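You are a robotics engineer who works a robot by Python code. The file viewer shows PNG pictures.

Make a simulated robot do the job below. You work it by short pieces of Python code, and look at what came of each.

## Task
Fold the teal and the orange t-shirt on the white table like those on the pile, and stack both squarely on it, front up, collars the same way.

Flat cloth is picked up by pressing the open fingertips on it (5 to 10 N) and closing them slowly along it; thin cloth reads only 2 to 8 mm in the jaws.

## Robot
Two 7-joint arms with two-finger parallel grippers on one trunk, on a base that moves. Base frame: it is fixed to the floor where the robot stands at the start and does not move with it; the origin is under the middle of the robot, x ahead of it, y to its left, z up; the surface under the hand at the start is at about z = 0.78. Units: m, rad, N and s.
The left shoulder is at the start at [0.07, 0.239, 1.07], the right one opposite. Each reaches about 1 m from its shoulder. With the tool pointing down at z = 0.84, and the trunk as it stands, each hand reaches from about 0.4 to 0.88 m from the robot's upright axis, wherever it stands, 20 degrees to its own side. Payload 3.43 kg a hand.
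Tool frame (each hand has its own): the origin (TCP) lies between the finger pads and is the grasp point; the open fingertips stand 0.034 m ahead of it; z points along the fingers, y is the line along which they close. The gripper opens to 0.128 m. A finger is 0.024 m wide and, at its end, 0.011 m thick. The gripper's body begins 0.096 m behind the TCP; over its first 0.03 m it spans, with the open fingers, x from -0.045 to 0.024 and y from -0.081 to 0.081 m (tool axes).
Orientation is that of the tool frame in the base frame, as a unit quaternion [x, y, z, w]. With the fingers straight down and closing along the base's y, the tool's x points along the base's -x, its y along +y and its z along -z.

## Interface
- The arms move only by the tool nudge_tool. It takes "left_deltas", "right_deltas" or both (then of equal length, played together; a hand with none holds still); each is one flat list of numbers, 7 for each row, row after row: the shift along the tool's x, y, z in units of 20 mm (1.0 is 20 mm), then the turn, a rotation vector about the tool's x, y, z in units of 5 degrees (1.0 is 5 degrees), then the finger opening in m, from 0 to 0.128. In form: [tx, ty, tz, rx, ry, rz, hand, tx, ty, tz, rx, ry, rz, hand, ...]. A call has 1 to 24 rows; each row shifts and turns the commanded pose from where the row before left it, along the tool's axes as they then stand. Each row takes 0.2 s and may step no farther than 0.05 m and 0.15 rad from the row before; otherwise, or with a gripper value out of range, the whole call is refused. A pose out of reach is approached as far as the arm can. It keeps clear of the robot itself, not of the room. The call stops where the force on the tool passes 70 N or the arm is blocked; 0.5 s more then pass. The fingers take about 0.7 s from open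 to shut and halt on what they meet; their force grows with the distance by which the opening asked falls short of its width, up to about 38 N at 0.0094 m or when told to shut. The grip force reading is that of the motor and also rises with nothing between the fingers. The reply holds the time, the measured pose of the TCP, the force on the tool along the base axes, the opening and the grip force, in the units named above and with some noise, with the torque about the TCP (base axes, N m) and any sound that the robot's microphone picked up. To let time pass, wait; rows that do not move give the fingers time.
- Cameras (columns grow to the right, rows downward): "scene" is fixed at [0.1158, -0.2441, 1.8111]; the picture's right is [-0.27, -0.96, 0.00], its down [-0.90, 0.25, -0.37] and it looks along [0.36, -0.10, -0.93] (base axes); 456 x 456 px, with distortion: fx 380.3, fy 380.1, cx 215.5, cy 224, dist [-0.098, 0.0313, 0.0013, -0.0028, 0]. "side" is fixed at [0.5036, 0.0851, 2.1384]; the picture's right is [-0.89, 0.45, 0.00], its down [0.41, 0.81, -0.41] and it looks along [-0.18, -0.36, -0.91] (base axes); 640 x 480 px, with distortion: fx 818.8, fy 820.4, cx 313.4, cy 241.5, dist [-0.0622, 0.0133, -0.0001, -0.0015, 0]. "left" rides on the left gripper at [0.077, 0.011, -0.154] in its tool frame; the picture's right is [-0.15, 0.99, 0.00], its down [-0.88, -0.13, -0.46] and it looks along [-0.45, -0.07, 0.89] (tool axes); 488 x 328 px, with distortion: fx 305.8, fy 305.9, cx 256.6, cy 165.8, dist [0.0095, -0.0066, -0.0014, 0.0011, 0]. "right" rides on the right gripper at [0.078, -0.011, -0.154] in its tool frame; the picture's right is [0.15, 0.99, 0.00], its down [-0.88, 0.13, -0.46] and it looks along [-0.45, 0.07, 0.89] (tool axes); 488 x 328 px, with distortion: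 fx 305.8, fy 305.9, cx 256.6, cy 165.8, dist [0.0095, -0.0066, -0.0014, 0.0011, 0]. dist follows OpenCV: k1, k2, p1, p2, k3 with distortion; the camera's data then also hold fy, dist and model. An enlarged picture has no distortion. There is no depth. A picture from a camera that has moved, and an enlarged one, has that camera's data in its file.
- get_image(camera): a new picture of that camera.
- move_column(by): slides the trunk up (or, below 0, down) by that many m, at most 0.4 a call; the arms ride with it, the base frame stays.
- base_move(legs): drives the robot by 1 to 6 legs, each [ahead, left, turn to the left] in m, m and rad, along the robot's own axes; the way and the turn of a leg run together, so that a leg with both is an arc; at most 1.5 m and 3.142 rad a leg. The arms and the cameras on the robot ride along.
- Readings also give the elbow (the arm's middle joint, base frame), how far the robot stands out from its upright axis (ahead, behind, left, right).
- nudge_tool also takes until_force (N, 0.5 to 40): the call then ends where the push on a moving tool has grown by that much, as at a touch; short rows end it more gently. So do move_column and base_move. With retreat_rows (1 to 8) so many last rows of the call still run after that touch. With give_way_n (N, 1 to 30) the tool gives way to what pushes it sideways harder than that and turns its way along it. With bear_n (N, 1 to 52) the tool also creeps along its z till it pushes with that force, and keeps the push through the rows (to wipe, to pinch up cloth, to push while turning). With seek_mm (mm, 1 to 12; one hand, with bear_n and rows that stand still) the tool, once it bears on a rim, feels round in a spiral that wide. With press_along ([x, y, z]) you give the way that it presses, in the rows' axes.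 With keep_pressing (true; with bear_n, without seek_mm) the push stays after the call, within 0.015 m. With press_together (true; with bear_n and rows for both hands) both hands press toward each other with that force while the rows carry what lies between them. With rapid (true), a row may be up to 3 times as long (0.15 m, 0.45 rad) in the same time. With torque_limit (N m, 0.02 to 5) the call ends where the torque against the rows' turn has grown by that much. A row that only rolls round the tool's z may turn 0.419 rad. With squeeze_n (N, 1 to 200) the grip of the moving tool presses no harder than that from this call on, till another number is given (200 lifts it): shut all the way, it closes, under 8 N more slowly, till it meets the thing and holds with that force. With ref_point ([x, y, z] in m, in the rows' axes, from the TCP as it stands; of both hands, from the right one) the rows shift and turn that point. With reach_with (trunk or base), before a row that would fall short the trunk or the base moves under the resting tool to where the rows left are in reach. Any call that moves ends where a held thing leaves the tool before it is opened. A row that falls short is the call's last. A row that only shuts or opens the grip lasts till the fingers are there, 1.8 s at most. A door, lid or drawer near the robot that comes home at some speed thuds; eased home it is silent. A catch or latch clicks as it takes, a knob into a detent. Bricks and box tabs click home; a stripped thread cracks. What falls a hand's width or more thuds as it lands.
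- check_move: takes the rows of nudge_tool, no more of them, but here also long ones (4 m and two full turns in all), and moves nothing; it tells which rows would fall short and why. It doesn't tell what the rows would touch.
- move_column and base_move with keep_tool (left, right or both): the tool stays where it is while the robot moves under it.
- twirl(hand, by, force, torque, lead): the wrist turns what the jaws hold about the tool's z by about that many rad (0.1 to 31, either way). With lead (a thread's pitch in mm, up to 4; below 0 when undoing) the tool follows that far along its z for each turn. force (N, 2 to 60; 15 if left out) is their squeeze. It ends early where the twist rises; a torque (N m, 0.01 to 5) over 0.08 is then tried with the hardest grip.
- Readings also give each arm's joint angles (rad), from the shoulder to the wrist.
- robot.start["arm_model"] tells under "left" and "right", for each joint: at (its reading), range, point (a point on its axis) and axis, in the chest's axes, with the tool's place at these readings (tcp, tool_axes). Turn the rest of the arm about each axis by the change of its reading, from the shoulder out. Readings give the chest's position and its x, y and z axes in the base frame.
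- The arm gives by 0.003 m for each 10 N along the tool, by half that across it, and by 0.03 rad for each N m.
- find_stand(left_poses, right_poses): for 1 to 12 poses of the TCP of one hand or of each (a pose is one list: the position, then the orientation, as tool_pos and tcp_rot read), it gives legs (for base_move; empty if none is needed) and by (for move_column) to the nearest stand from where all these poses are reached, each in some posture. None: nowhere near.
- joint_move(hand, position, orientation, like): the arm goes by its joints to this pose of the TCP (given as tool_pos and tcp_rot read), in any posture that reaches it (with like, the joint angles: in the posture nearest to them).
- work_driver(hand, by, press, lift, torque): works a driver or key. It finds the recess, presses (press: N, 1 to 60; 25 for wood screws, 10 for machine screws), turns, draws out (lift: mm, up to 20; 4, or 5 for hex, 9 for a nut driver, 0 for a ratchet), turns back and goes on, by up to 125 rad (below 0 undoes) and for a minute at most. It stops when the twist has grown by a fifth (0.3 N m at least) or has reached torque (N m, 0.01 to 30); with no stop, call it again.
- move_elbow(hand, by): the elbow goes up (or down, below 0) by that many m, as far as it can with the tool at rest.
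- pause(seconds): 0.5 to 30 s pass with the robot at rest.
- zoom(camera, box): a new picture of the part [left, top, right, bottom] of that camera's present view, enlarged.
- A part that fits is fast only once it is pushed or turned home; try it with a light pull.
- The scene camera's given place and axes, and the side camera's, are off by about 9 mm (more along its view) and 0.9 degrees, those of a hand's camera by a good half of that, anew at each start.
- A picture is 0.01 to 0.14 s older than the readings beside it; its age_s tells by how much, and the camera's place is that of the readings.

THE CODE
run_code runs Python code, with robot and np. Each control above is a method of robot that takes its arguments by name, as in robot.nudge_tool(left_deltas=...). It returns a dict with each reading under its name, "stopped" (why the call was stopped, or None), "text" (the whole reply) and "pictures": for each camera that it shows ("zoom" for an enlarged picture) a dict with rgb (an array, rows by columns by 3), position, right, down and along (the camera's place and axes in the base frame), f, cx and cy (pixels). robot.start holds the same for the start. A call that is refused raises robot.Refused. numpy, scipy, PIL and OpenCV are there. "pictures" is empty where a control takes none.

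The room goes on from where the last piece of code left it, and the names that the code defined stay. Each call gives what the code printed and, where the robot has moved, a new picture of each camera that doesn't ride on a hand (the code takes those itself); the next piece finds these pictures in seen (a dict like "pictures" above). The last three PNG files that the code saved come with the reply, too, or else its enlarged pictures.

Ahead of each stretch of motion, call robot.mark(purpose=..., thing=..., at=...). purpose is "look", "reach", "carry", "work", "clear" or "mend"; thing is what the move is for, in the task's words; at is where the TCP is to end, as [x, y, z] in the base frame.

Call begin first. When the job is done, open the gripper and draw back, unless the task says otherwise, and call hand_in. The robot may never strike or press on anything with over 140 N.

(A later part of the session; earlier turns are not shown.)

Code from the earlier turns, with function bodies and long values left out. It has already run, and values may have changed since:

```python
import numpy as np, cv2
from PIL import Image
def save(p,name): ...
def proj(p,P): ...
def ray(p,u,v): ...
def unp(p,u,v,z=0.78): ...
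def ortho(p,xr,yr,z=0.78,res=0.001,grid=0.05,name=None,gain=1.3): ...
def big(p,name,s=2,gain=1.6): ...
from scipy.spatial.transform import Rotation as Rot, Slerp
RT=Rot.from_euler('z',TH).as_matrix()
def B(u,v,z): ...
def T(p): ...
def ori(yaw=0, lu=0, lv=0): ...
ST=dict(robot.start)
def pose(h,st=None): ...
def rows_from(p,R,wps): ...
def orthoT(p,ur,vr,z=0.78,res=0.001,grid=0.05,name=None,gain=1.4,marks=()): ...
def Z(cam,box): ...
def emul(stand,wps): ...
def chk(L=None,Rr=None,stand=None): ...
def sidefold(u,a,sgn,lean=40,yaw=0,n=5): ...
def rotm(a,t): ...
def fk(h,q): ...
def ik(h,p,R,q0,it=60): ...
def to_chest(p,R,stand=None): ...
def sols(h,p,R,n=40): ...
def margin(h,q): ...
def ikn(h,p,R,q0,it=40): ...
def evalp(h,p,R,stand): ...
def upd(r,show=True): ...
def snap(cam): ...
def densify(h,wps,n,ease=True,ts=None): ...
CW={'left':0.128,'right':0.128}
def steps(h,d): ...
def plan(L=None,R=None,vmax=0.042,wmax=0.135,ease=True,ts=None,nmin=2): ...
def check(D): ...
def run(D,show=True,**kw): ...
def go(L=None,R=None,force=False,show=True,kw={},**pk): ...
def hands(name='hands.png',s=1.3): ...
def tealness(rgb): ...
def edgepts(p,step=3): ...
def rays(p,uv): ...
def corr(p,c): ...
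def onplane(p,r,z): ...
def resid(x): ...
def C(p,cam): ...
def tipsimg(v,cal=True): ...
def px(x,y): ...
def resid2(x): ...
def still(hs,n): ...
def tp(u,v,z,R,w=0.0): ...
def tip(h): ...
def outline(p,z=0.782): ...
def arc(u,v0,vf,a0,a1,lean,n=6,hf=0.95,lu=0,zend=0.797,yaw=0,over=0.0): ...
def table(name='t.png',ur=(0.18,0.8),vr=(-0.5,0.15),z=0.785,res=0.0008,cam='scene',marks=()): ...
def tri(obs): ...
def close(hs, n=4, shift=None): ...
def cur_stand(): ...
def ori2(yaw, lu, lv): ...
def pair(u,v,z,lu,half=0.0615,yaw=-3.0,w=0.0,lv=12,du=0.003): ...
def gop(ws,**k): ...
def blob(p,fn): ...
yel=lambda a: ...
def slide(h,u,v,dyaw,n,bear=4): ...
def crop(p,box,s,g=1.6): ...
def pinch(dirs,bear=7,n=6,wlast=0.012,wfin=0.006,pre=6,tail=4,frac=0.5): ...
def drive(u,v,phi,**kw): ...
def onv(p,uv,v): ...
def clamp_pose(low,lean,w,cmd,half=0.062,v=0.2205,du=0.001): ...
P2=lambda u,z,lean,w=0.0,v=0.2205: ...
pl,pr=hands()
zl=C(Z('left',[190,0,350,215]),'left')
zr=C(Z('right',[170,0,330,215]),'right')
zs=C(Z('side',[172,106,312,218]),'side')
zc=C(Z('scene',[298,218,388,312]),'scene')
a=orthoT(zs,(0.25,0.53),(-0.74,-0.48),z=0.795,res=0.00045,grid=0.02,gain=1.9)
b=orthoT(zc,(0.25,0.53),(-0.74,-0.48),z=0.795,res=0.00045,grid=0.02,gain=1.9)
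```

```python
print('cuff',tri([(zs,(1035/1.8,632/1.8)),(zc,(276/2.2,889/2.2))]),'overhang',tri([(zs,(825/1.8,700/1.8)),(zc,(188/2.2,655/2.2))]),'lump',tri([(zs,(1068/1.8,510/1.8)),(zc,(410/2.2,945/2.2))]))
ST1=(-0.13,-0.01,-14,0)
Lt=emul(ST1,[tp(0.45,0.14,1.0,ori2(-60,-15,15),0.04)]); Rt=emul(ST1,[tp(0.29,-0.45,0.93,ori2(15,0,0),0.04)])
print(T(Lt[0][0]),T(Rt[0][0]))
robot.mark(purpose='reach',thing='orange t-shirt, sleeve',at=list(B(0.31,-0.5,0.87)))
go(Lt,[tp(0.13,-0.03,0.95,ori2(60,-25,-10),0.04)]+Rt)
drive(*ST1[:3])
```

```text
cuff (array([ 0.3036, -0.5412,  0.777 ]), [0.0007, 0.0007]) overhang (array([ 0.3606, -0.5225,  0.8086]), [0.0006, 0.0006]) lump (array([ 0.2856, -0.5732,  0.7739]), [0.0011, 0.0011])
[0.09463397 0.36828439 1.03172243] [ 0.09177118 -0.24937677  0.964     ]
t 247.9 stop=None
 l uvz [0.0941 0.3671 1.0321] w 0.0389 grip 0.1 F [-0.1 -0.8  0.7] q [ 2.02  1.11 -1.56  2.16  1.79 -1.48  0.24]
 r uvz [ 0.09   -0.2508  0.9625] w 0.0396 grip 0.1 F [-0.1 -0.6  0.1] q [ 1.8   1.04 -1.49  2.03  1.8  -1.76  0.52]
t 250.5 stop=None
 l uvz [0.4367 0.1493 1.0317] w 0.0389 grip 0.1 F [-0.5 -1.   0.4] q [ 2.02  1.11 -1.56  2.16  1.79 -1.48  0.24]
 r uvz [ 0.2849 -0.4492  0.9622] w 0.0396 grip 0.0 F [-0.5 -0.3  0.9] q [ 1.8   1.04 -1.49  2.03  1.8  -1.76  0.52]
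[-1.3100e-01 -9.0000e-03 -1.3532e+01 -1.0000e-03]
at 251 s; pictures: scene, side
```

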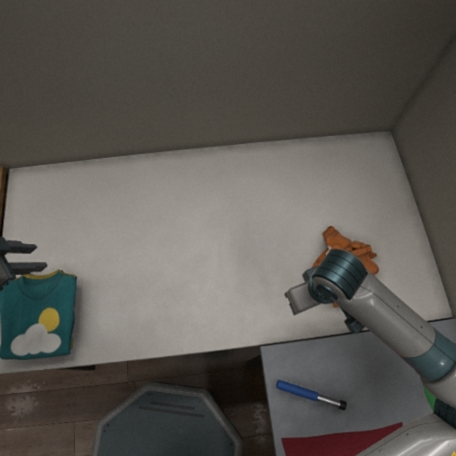

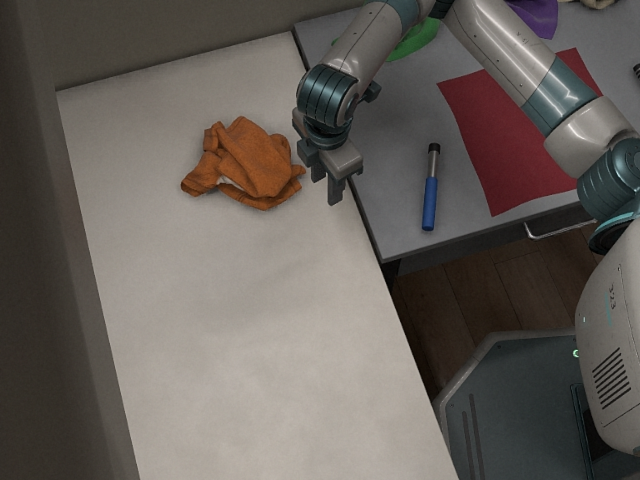

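```python
def oriy(yaw,tilt):
    # fingers close level along the yawed axis; tilt about that axis (body toward tool +x for tilt>0)
    return ori(yaw)@Rot.from_euler('y',-tilt,degrees=True).as_matrix()
Rc=oriy(-73,20); print(T(-Rc[:,2]),T(Rc[:,1]))
go(R=[tp(0.305,-0.47,0.87,oriy(-45,12),0.04),tp(0.312,-0.495,0.822,Rc,0.04)])
pr=C(snap('right'),'right'); zr=C(Z('right',[130,60,400,240]),'right'); big(zr,'a.png',2,1.8)
orthoT(zr,(0.26,0.42),(-0.62,-0.46),z=0.783,res=0.0003,grid=0.02,gain=1.8,name='b.png',marks=[(0.304,-0.54)])
```

```text
[-0.09999701  0.32707549  0.93969262] [0.95630476 0.2923717  0.        ]
t 254.4 stop=None
 l uvz [0.4361 0.1497 1.0321] w 0.0389 grip 0.0 F [-0.8 -0.9  0.8] q [ 2.02  1.11 -1.55  2.16  1.79 -1.48  0.24]
 r uvz [ 0.309  -0.4835  0.8544] w 0.0396 grip 0.1 F [-1.3 -1.5 -0.4] q [ 1.67  1.   -1.66  2.14  1.32 -1.73  2.16]
at 254 s; pictures: scene, side, a.png, b.png
```

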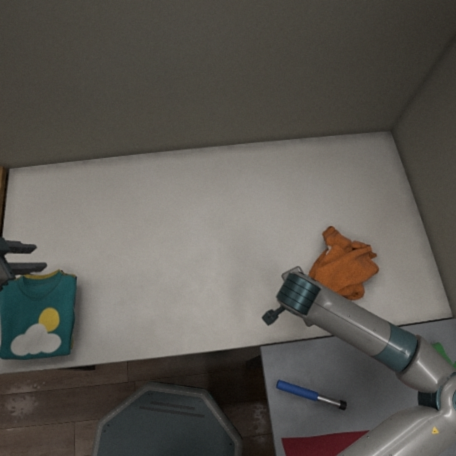

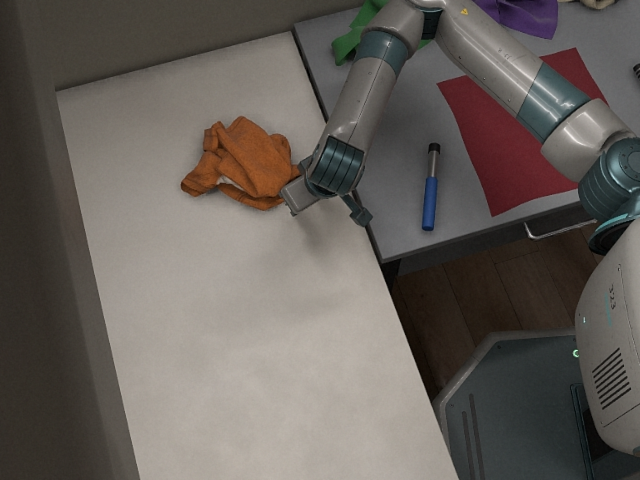

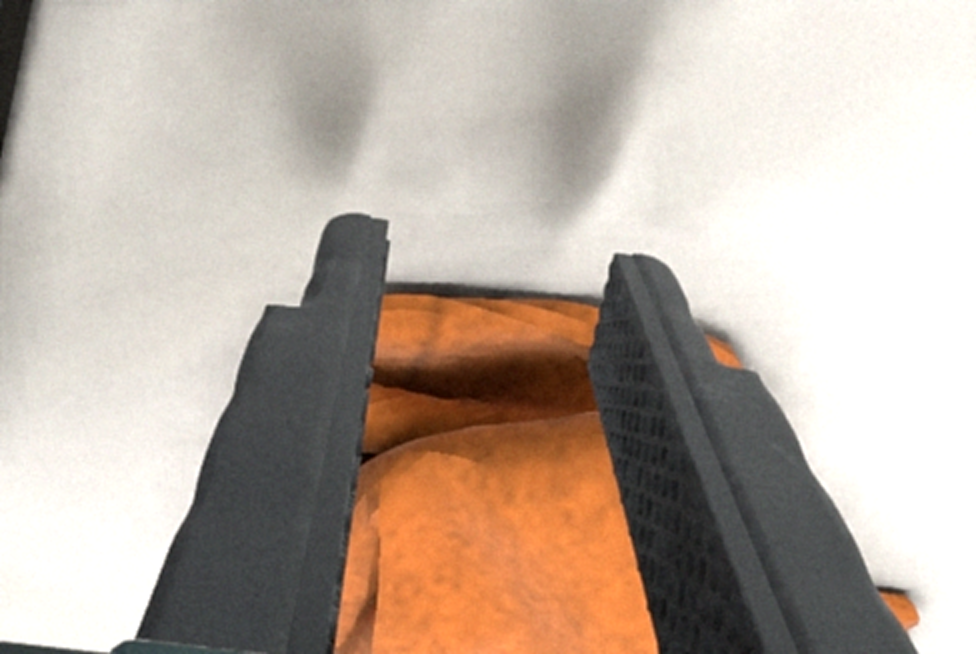

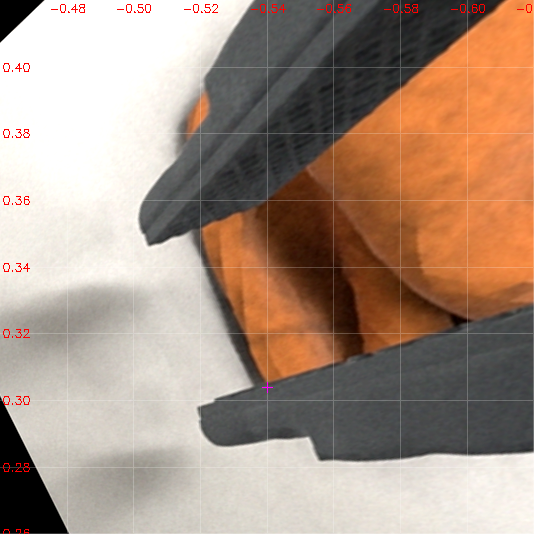

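```python
def corner_tp(u,v,z,yaw,tilt,w):
    R=oriy(yaw,tilt); c=B(u,v,z)-np.sign(tilt)*0.012*R[:,0]
    return (c-0.034*R[:,2],R,w)
for tilt in (30,38,45):
    w=corner_tp(0.327,-0.537,0.785,-73,tilt,0.04)
    print(tilt,np.round(T(w[0]),3),chk(None,[corner_tp(0.32,-0.505,0.795,-73,tilt,0.04),w]),evalp('right',w[0],w[1],cur_stand()))
```

```text
30 [ 0.325 -0.531  0.82 ] every row is in reach (array([ 1.87276597,  0.94399397, -2.10653803,  2.09540849,  1.1510557 ,
       -1.5386075 ,  2.22042509]), np.float64(0.41786150742112804))
38 [ 0.324 -0.526  0.819] every row is in reach (array([ 1.84693711,  0.8891032 , -2.13448705,  2.14971668,  1.03448905,
       -1.63628524,  2.33868741]), np.float64(0.36355332089811476))
45 [ 0.322 -0.522  0.818] every row is in reach (array([ 1.85704663,  0.81484262, -2.21983683,  2.18304329,  0.95943782,
       -1.69894744,  2.45697288]), np.float64(0.30818255925352434))
at 254 s; pictures: scene, side
```

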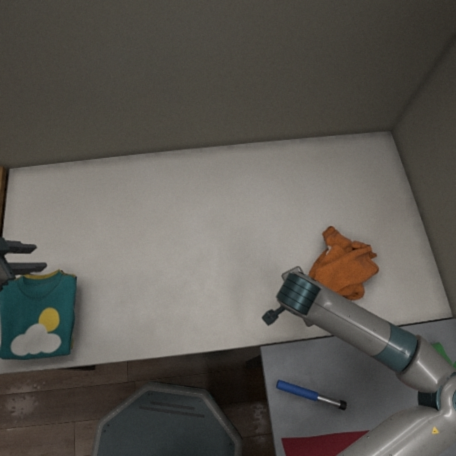

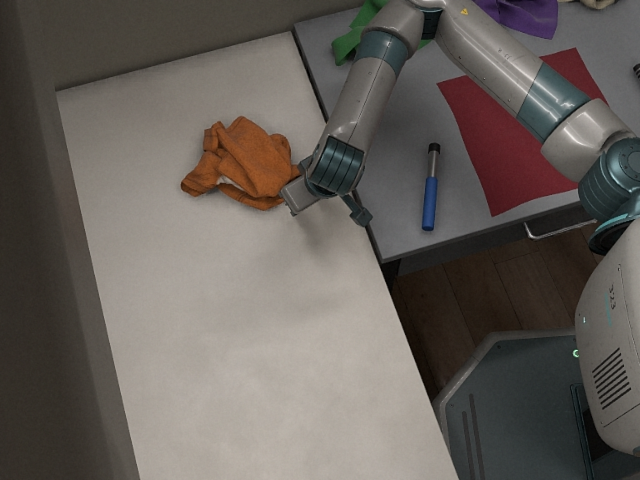

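```python
go(R=[corner_tp(0.319,-0.508,0.802,-73,40,0.04),corner_tp(0.330,-0.538,0.790,-73,40,0.04)],vmax=0.012)
big(Z('right',[150,80,380,235]),'a.png',1.6,1.8)
def pinch(dirs,bear=7,n=6,wlast=0.012,wfin=0.006,pre=6,tail=4,frac=0.5,down=False):
    kw={}
    for h,dv in dirs.items():
        p,R=pose(h); w0=CW[h]; rows=[0,0,0,0,0,0,w0]*pre
        sh=np.zeros(3) if dv is None else R.T@(RT@np.array(dv,float))*(w0-wfin)*frac/(n+1)/0.02
        for i in range(n+1+tail):
            w=w0+(wlast-w0)*(i+1)/n if i<n else 0.0
            rows+=list(map(float,sh if i<=n else np.zeros(3)))+[0,0,0,float(w)]
        kw[h+'_deltas']=rows
        if down: kw['press_along']=list(map(float,R.T@np.array([0,0,-1.])))
    r=upd(robot.nudge_tool(**kw,bear_n=bear))
    for h in dirs: CW[h]=0.0
    return r
robot.mark(purpose='work',thing='orange t-shirt: pinch the cuff',at=list(B(0.34,-0.52,0.817)))
r=pinch({'right':(0.956,0.29,0)},pre=7,down=True)
big(Z('right',[150,80,380,235]),'b.png',1.6,1.8)
```

```text
t 257.3 stop=None
 l uvz [0.4361 0.1497 1.0322] w 0.0389 grip 0.1 F [-0.6 -1.2  0.6] q [ 2.02  1.11 -1.55  2.16  1.79 -1.48  0.24]
 r uvz [ 0.3256 -0.5257  0.8242] w 0.0396 grip 0.0 F [-2.3 -1.2 -1.1] q [ 1.74  0.91 -1.97  2.17  0.98 -1.77  2.31]
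t 261.1 stop=None
 l uvz [0.4358 0.1502 1.0322] w 0.0389 grip 0.1 F [-0.7 -1.   0.6] q [ 2.02  1.11 -1.55  2.16  1.79 -1.48  0.24]
 r uvz [ 0.3419 -0.5195  0.8155] w 0.0043 grip 8.4 F [-4.2 -1.9  7.8] q [ 1.7   0.87 -1.96  2.12  0.97 -1.76  2.31]
at 261 s; pictures: scene, side, a.png, b.png
```

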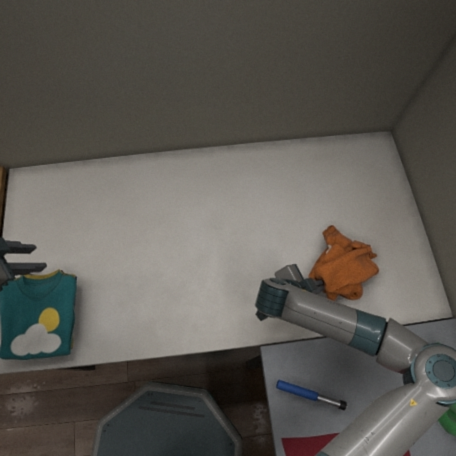

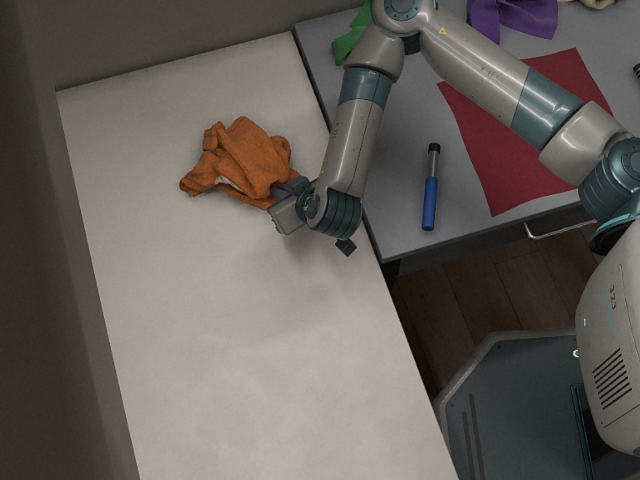

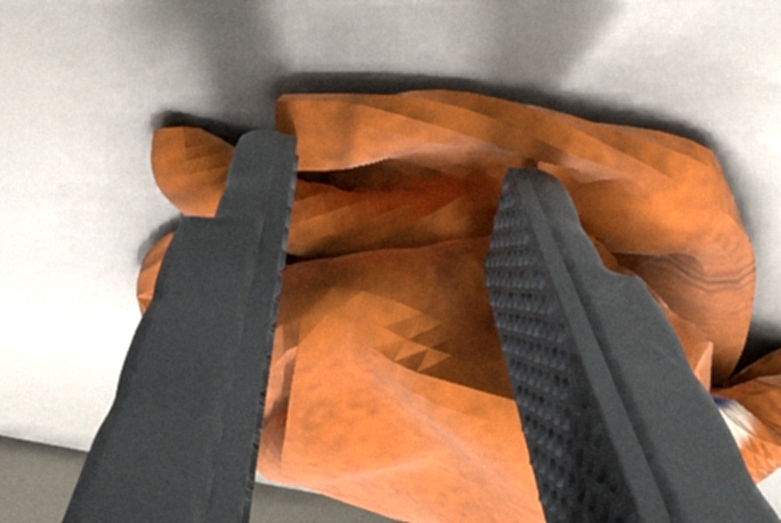

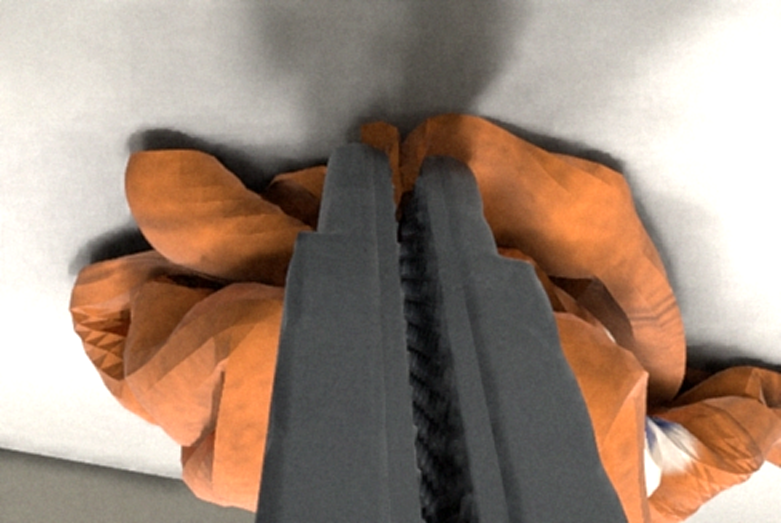

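```python
robot.mark(purpose='work',thing='orange t-shirt: lift it by the cuff to shake it out',at=list(B(0.38,-0.3,1.38)))
ws=[tp(0.36,-0.50,0.87,oriy(-65,30)),tp(0.40,-0.47,1.05,ori2(-40,-25,10)),tp(0.41,-0.42,1.25,ori2(-15,-55,0)),tp(0.41,-0.34,1.38,ori2(0,-70,0))]
go(R=ws,vmax=0.032,kw=dict(squeeze_n=30))
hands()
```

```text
t 267.2 stop=None
 l uvz [0.4363 0.1501 1.0321] w 0.0389 grip 0.0 F [-0.8 -0.3  0.1] q [ 2.02  1.11 -1.55  2.15  1.79 -1.48  0.24]
 r uvz [ 0.377  -0.3397  1.3915] w 0.0029 grip 37.9 F [-1.5 -4.  -2.2] q [ 2.37  0.83 -1.34  1.92  1.38 -1.39  0.97]
at 267 s; pictures: scene, side, hands.png
```

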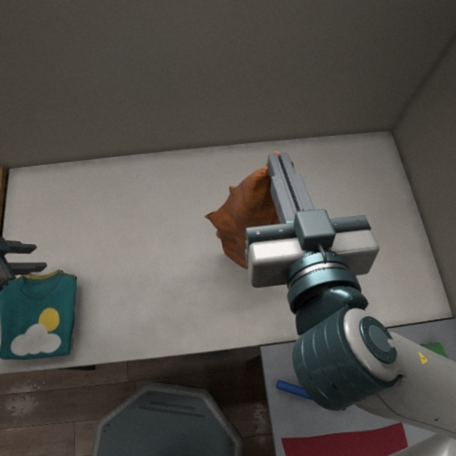

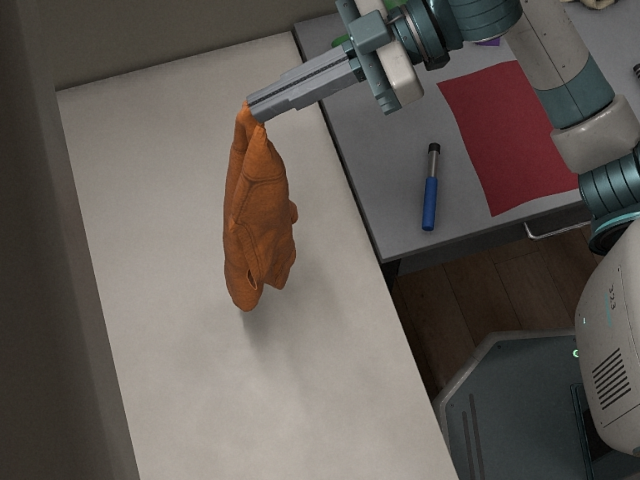

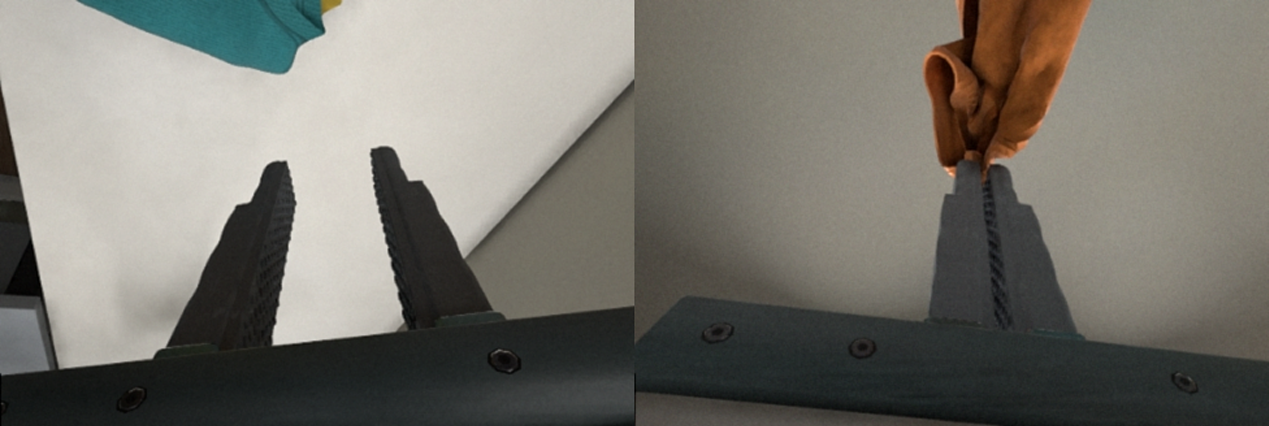

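```python
zs=C(Z('side',[190,85,340,325]),'side'); zc=C(Z('scene',[190,145,310,280]),'scene')
big(zs,'a.png',2,1.9); big(zc,'b.png',2,1.9)
```

```text
at 269 s; pictures: a.png, b.png
```

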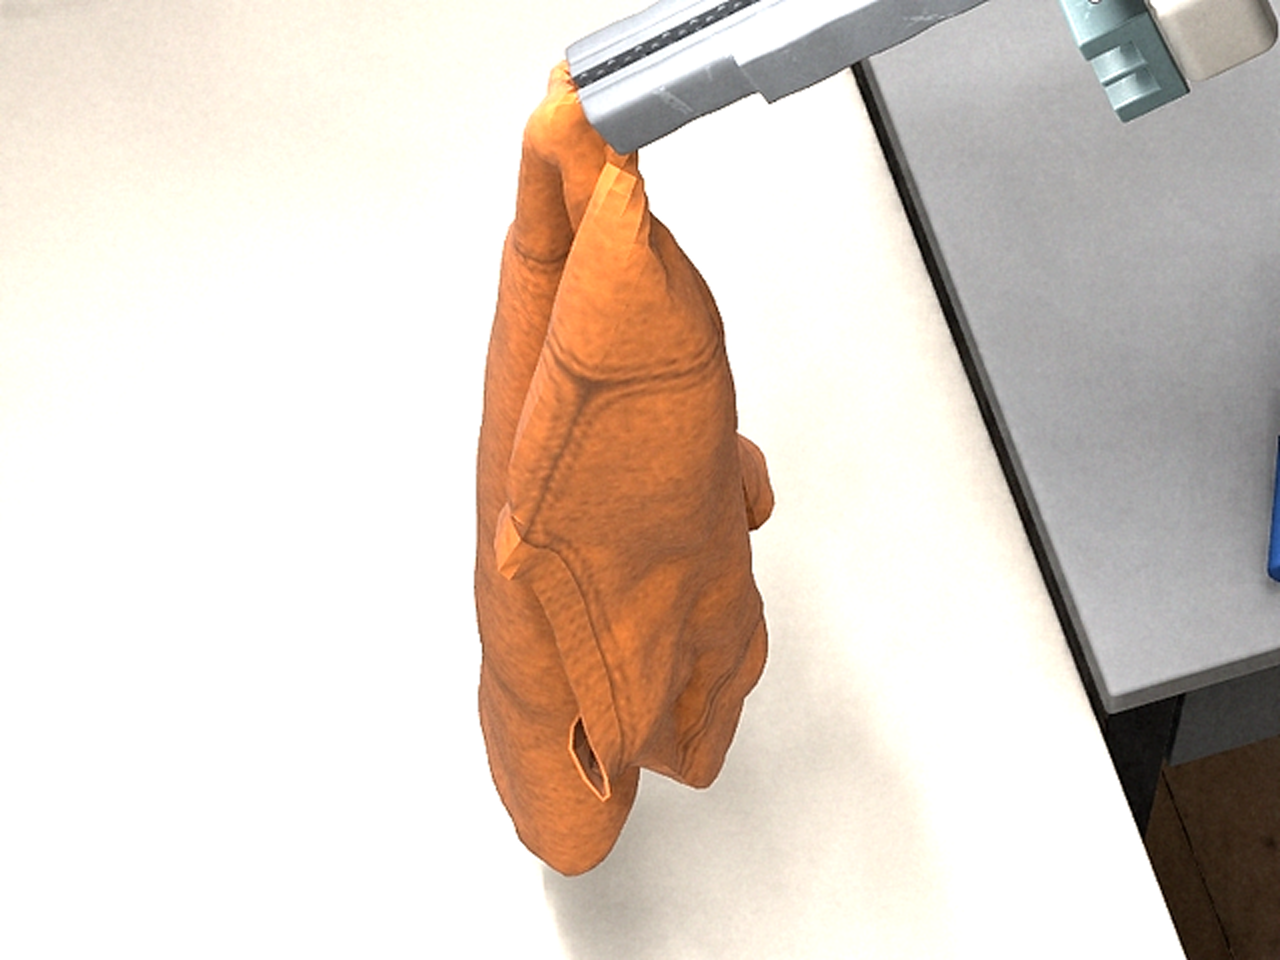

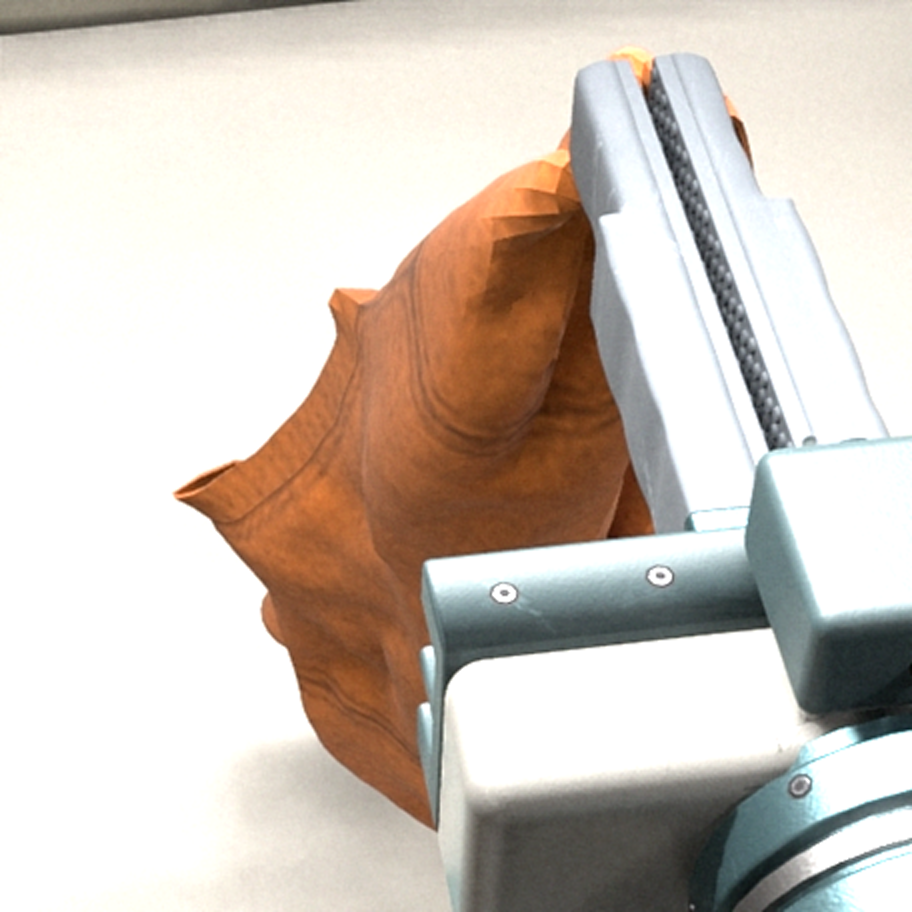

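```python
print('seam1',tri([(zs,(585/2,380/2)),(zc,(413/2,262/2))]))
print('collar1',tri([(zs,(508/2,578/2)),(zc,(333/2,293/2))]))
print('collar2',tri([(zs,(605/2,798/2)),(zc,(175/2,496/2))]))
print('seam2',tri([(zs,(680/2,770/2)),(zc,(302/2,683/2))]))
print('shoulder bend',tri([(zs,(705/2,787/2)),(zc,(325/2,745/2))]))
print('lowest',tri([(zs,(570/2,875/2)),(zc,(264/2,615/2))]))
for z in (0.85,0.9,0.95,1.0,1.1,1.2): print(z,np.round(T(unp(zs,770/2,500/2,z)),3),np.round(T(unp(zs,765/2,650/2,z)),3))
print(ST['right_force'])
```

```text
seam1 (array([ 0.4253, -0.3041,  1.2896]), [0.0001, 0.0001])
collar1 (array([ 0.4623, -0.2929,  1.2025]), [0.0019, 0.0019])
collar2 (array([ 0.4492, -0.2485,  1.1077]), [0.0006, 0.0006])
seam2 (array([ 0.4163, -0.2859,  1.0179]), [0.0, 0.0])
shoulder bend (array([ 0.4069, -0.2937,  0.9755]), [0.0005, 0.0005])
lowest (array([ 0.4643, -0.281 ,  0.9562]), [0.0009, 0.0009])
0.85 [ 0.333 -0.463  0.85 ] [ 0.356 -0.395  0.85 ]
0.9 [ 0.339 -0.439  0.9  ] [ 0.361 -0.374  0.9  ]
0.95 [ 0.344 -0.415  0.95 ] [ 0.366 -0.352  0.95 ]
1.0 [ 0.35  -0.391  1.   ] [ 0.371 -0.33   1.   ]
1.1 [ 0.362 -0.342  1.1  ] [ 0.381 -0.287  1.1  ]
1.2 [ 0.374 -0.294  1.2  ] [ 0.391 -0.244  1.2  ]
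[-2.1, -3.7, -2.2]
at 269 s; pictures: none, as the robot has not moved
```

```python
Rk=ori(-90,0,72)
w=tp(0.39,-0.11,0.915,Rk,0.07); q,mg=evalp('left',w[0],w[1],cur_stand()); print(np.round(q,2),mg,fk('left',q)[2][3])
robot.mark(purpose='reach',thing='orange t-shirt, other cuff',at=list(B(0.39,-0.3,0.9)))
go(L=[tp(0.42,0.02,0.965,ori(-78,0,45),0.06),w])
print(T(ST['left_elbow']))
pl=C(snap('left'),'left'); big(pl,'a.png',2.2,1.7)
```

```text
[ 1.14  0.95 -1.24  2.21  1.66 -0.46 -0.31] 0.30626108781023254 [ 0.3192461   0.57332623 -0.10306211]
t 272.0 stop=None
 l uvz [ 0.3897 -0.0779  0.9251] w 0.0706 grip 0.2 F [-3.2  1.8  0. ] q [ 1.37  0.99 -1.52  2.22  1.74 -0.3  -0.35]
 r uvz [ 0.3767 -0.3401  1.3912] w 0.0029 grip 37.4 F [-1.6 -4.2 -2.2] q [ 2.36  0.83 -1.34  1.93  1.38 -1.39  0.97]
[0.31933609 0.47852843 1.016     ]
at 272 s; pictures: scene, side, a.png
```

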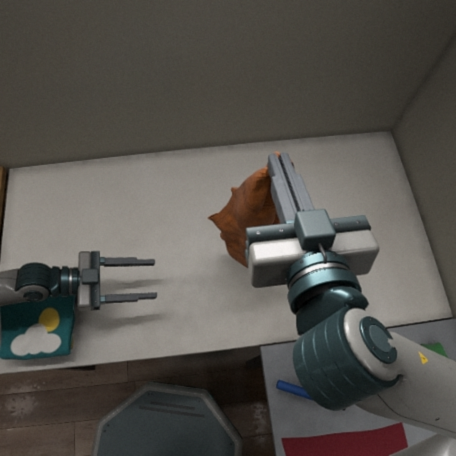

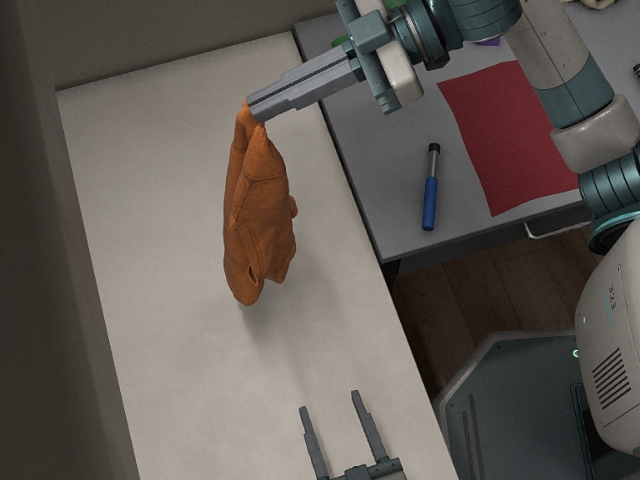

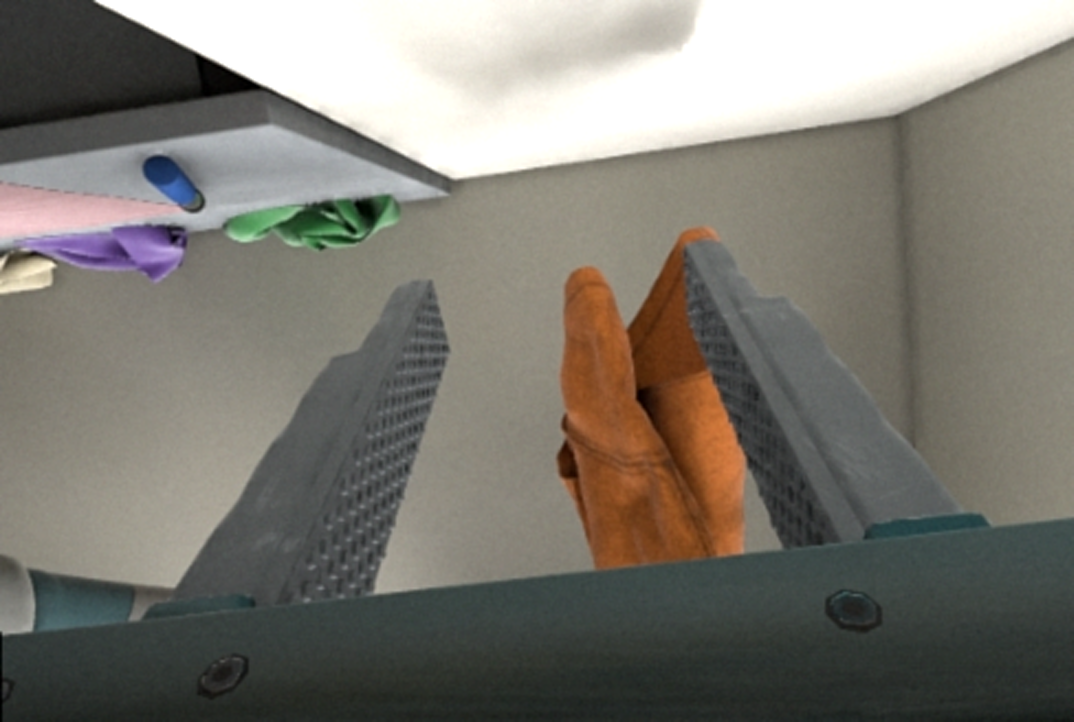

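```python
def flipz(cam,box,name,s=2,g=1.8):
    z=C(Z(cam,box),cam); big(z,name,s,g); return z
zl=flipz('left',[200,90,380,260],'a.png'); zs=flipz('side',[200,200,330,320],'b.png',1.6); zc=flipz('scene',[195,190,275,280],'c.png',1.6)
```

```text
at 272 s; pictures: a.png, b.png, c.png
```

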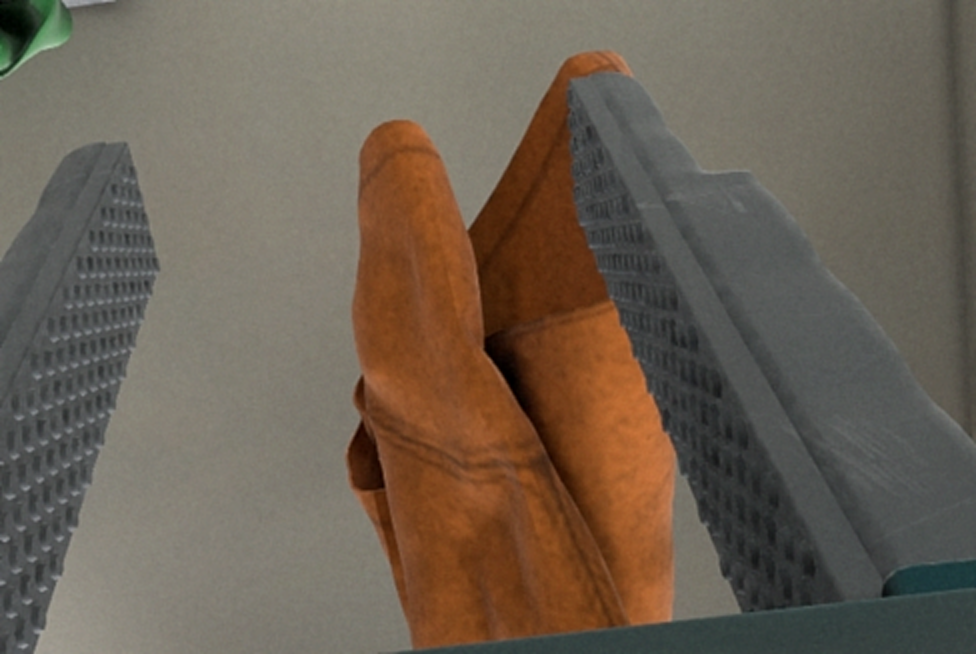

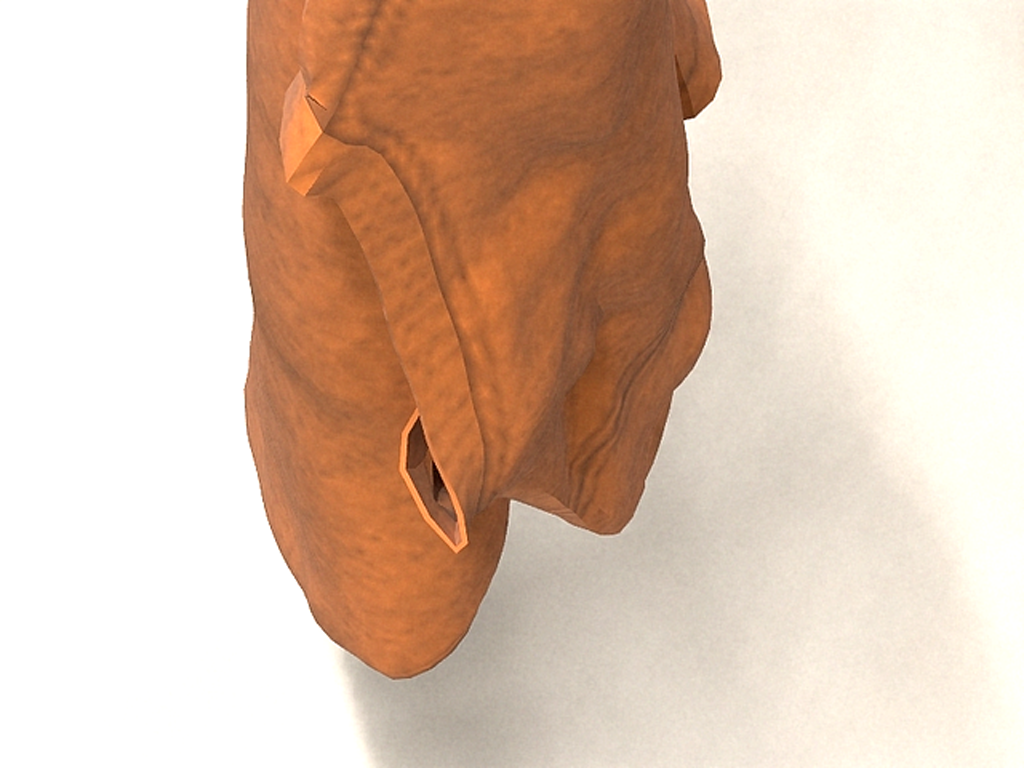

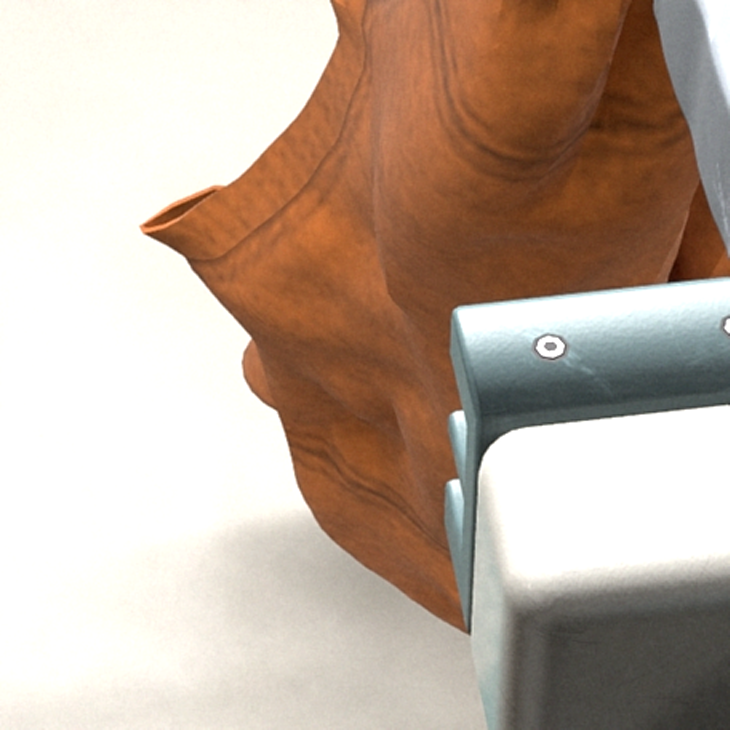

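```python
s2,e=tri([(zl,(490/2,468/2)),(zc,(296/1.6,445/1.6))]); print('seam2',s2,e)
o=T(zl['position']); d=T(ray(zl,398/2,121/2))
for v in np.arange(-0.30,-0.43,-0.015):
    P=o+d*(v-o[1])/d[1]
    print(np.round(P,3),round(np.linalg.norm(P-s2),3),np.round(proj(zc,RT@P)*1.6),np.round(proj(zs,RT@P)*1.6))
```

```text
seam2 [ 0.4142 -0.2838  1.026 ] [0.0023, 0.0023]
[ 0.397 -0.3    0.911] 0.117 [347. 623.] [657. 583.]
[ 0.397 -0.315  0.912] 0.12 [396. 617.] [640. 528.]
[ 0.397 -0.33   0.912] 0.124 [446. 611.] [624. 475.]
[ 0.397 -0.345  0.913] 0.13 [495. 606.] [607. 421.]
[ 0.396 -0.36   0.913] 0.137 [544. 600.] [591. 368.]
[ 0.396 -0.375  0.913] 0.146 [593. 595.] [575. 316.]
[ 0.396 -0.39   0.914] 0.155 [643. 589.] [559. 264.]
[ 0.396 -0.405  0.914] 0.166 [692. 584.] [543. 213.]
[ 0.396 -0.42   0.915] 0.177 [741. 578.] [527. 161.]
at 272 s; pictures: none, as the robot has not moved
```

```python
Rk=ori(-90,0,82)
go(L=[tp(0.395,-0.22,0.928,Rk,0.058),tp(0.397,-0.30,0.928,Rk,0.058)],vmax=0.025)
zl2=flipz('left',[150,60,400,228],'a.png'); zc2=flipz('scene',[170,190,290,290],'c.png',1.5)
```

```text
t 274.5 stop=None
 l uvz [ 0.3974 -0.2672  0.9328] w 0.0594 grip 0.2 F [-3.6  2.5  0.3] q [ 1.16  0.52 -1.31  1.98  1.07 -0.32  0.19]
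 r uvz [ 0.3764 -0.3411  1.3911] w 0.0029 grip 38.0 F [-1.7 -3.7 -1.7] q [ 2.37  0.83 -1.34  1.93  1.38 -1.39  0.97]
at 274 s; pictures: scene, side, a.png, c.png
```

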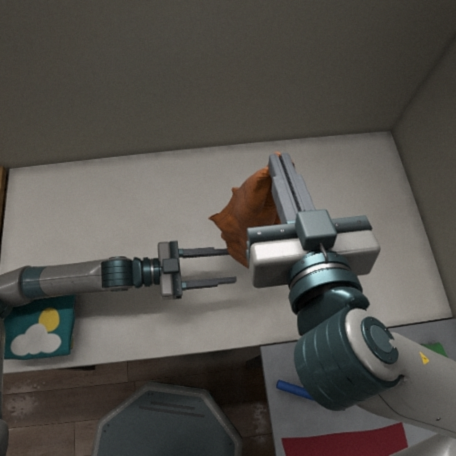

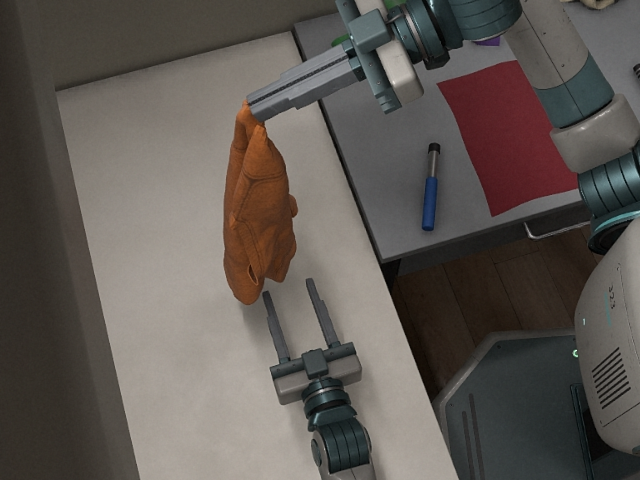

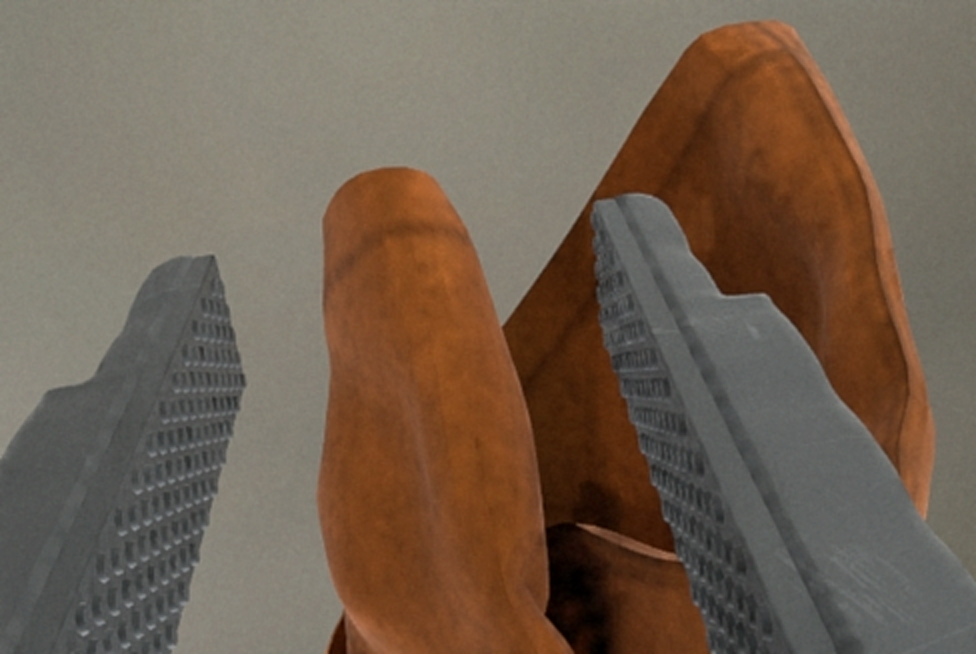

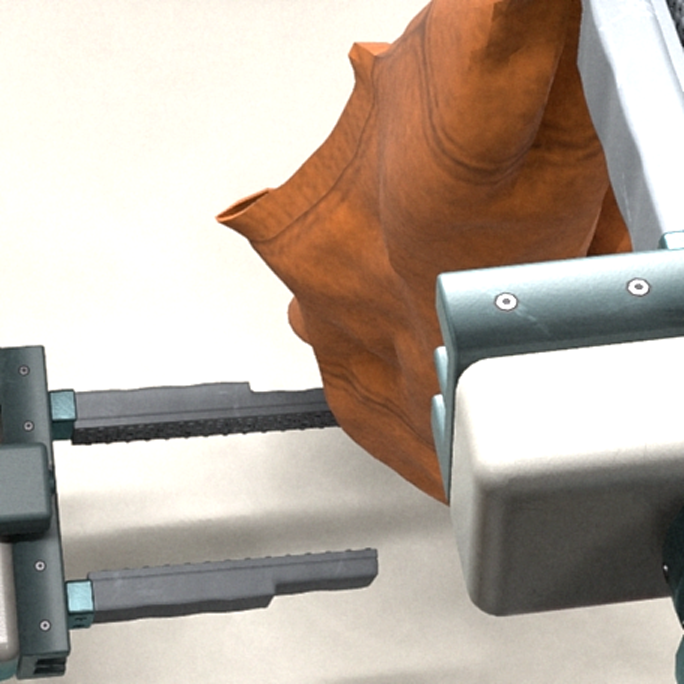

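```python
c,e=tri([(zl,(398/2,121/2)),(zl2,(390/2,167/2))]); print(c,e)
o=T(zl2['position']); d=T(ray(zl2,390/2,167/2)); print(o+d*(-0.345-o[1])/d[1])
go(L=[tp(0.396,-0.357,0.929,Rk,0.052)],vmax=0.014)
flipz('left',[150,60,400,228],'a.png',1.5)
go(L=[tp(0.396,-0.357,0.929,Rk,0.0)],nmin=3,ease=False,kw=dict(squeeze_n=30))
flipz('left',[150,60,400,228],'b.png',1.5)
```

```text
[ 0.3961 -0.34    0.9123] [0.0006, 0.0006]
[ 0.39532275 -0.345       0.91276293]
t 276.5 stop=None
 l uvz [ 0.3954 -0.323   0.9338] w 0.0533 grip 0.1 F [-3.6  2.2  0. ] q [ 1.14  0.38 -1.29  1.88  1.   -0.37  0.21]
 r uvz [ 0.3765 -0.3416  1.391 ] w 0.0029 grip 37.9 F [-1.8 -3.5 -1.8] q [ 2.37  0.83 -1.34  1.93  1.38 -1.39  0.97]
t 277.7 stop=None
 l uvz [ 0.3964 -0.3229  0.9343] w 0.0133 grip 0.2 F [-3.9  1.7 -0.2] q [ 1.16  0.38 -1.3   1.88  1.03 -0.35  0.2 ]
 r uvz [ 0.3764 -0.3416  1.391 ] w 0.0029 grip 37.8 F [-1.6 -4.3 -2. ] q [ 2.37  0.83 -1.34  1.93  1.38 -1.39  0.97]
at 278 s; pictures: scene, side, a.png, b.png
```

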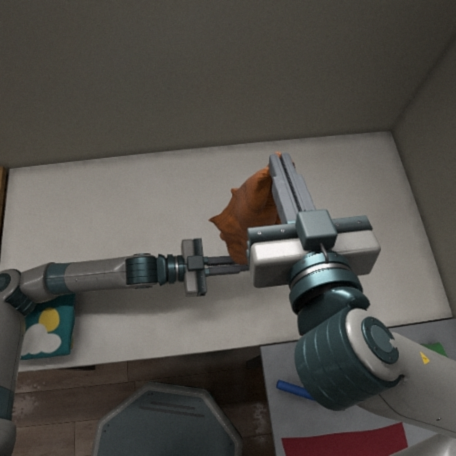

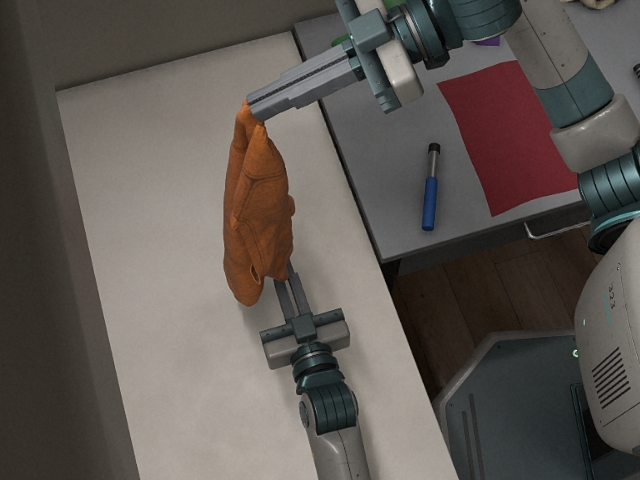

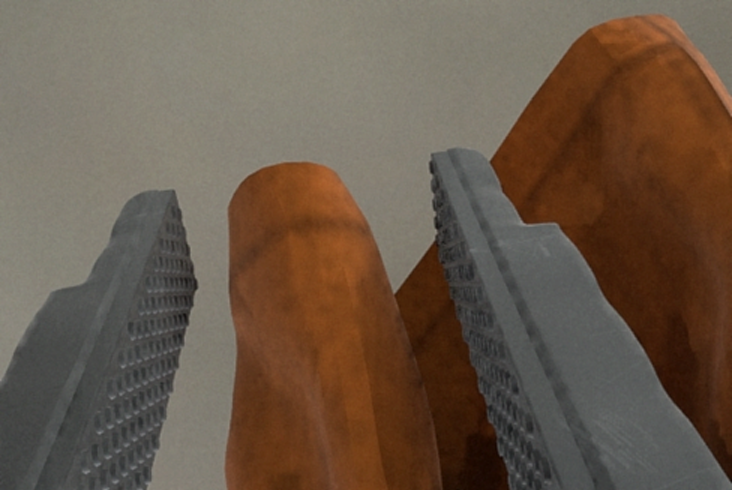

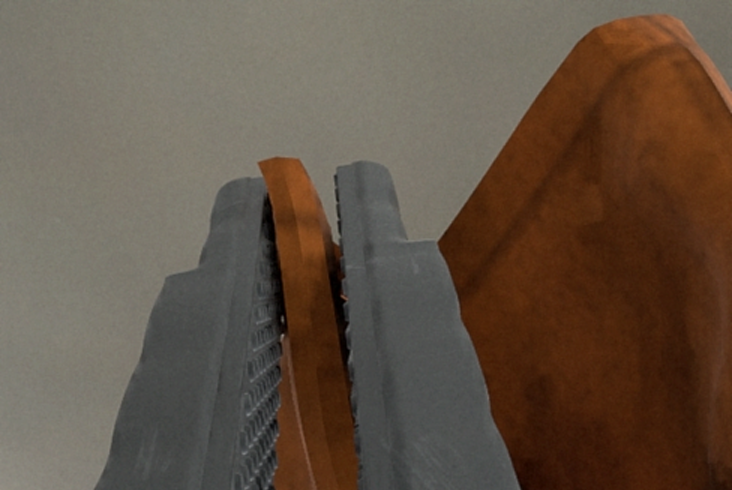

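```python
upd(robot.pause(seconds=0.8))
robot.mark(purpose='work',thing='orange t-shirt: spread it by both cuffs',at=list(B(0.37,0.0,1.23)))
Lw=[tp(0.392,-0.23,0.97,ori(-90,0,78)),tp(0.385,-0.10,1.06,ori2(-90,-5,65)),tp(0.375,-0.02,1.15,ori2(-90,-12,52)),tp(0.37,0.005,1.21,ori2(-90,-20,42))]
Rw=[tp(0.40,-0.37,1.35,ori2(0,-66,0)),tp(0.39,-0.405,1.31,ori2(0,-60,-5)),tp(0.38,-0.42,1.255,ori2(0,-54,-10)),tp(0.37,-0.43,1.21,ori2(0,-48,-15))]
if ST['left_width']>0.0005 and ST['left_width']<0.008:
    go(Lw,Rw,ts=[0.25,0.55,0.8,1],vmax=0.03)
    hands()
    flipz('scene',[60,150,330,330],'a.png',2.2); flipz('side',[170,130,400,480],'b.png',1.8)
```

```text
t 279.2 stop=None
 l uvz [ 0.3959 -0.3227  0.9337] w 0.0032 grip 38.6 F [-3.8  1.9 -0.1] q [ 1.16  0.38 -1.3   1.88  1.03 -0.35  0.2 ]
 r uvz [ 0.3765 -0.3416  1.391 ] w 0.0029 grip 38.0 F [-1.7 -4.  -1.7] q [ 2.37  0.83 -1.34  1.93  1.38 -1.39  0.97]
t 284.5 stop=None
 l uvz [0.3613 0.0282 1.2329] w 0.0029 grip 38.0 F [-2.  -1.4 -0.7] q [ 2.09  0.94 -1.17  2.07  2.01 -1.33 -0.11]
 r uvz [ 0.3461 -0.4389  1.2325] w 0.0029 grip 38.2 F [-1.1 -1.   0.2] q [ 2.13  1.14 -1.32  1.92  1.81 -1.35  0.58]
at 285 s; pictures: scene, side, hands.png, a.png, b.png
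```

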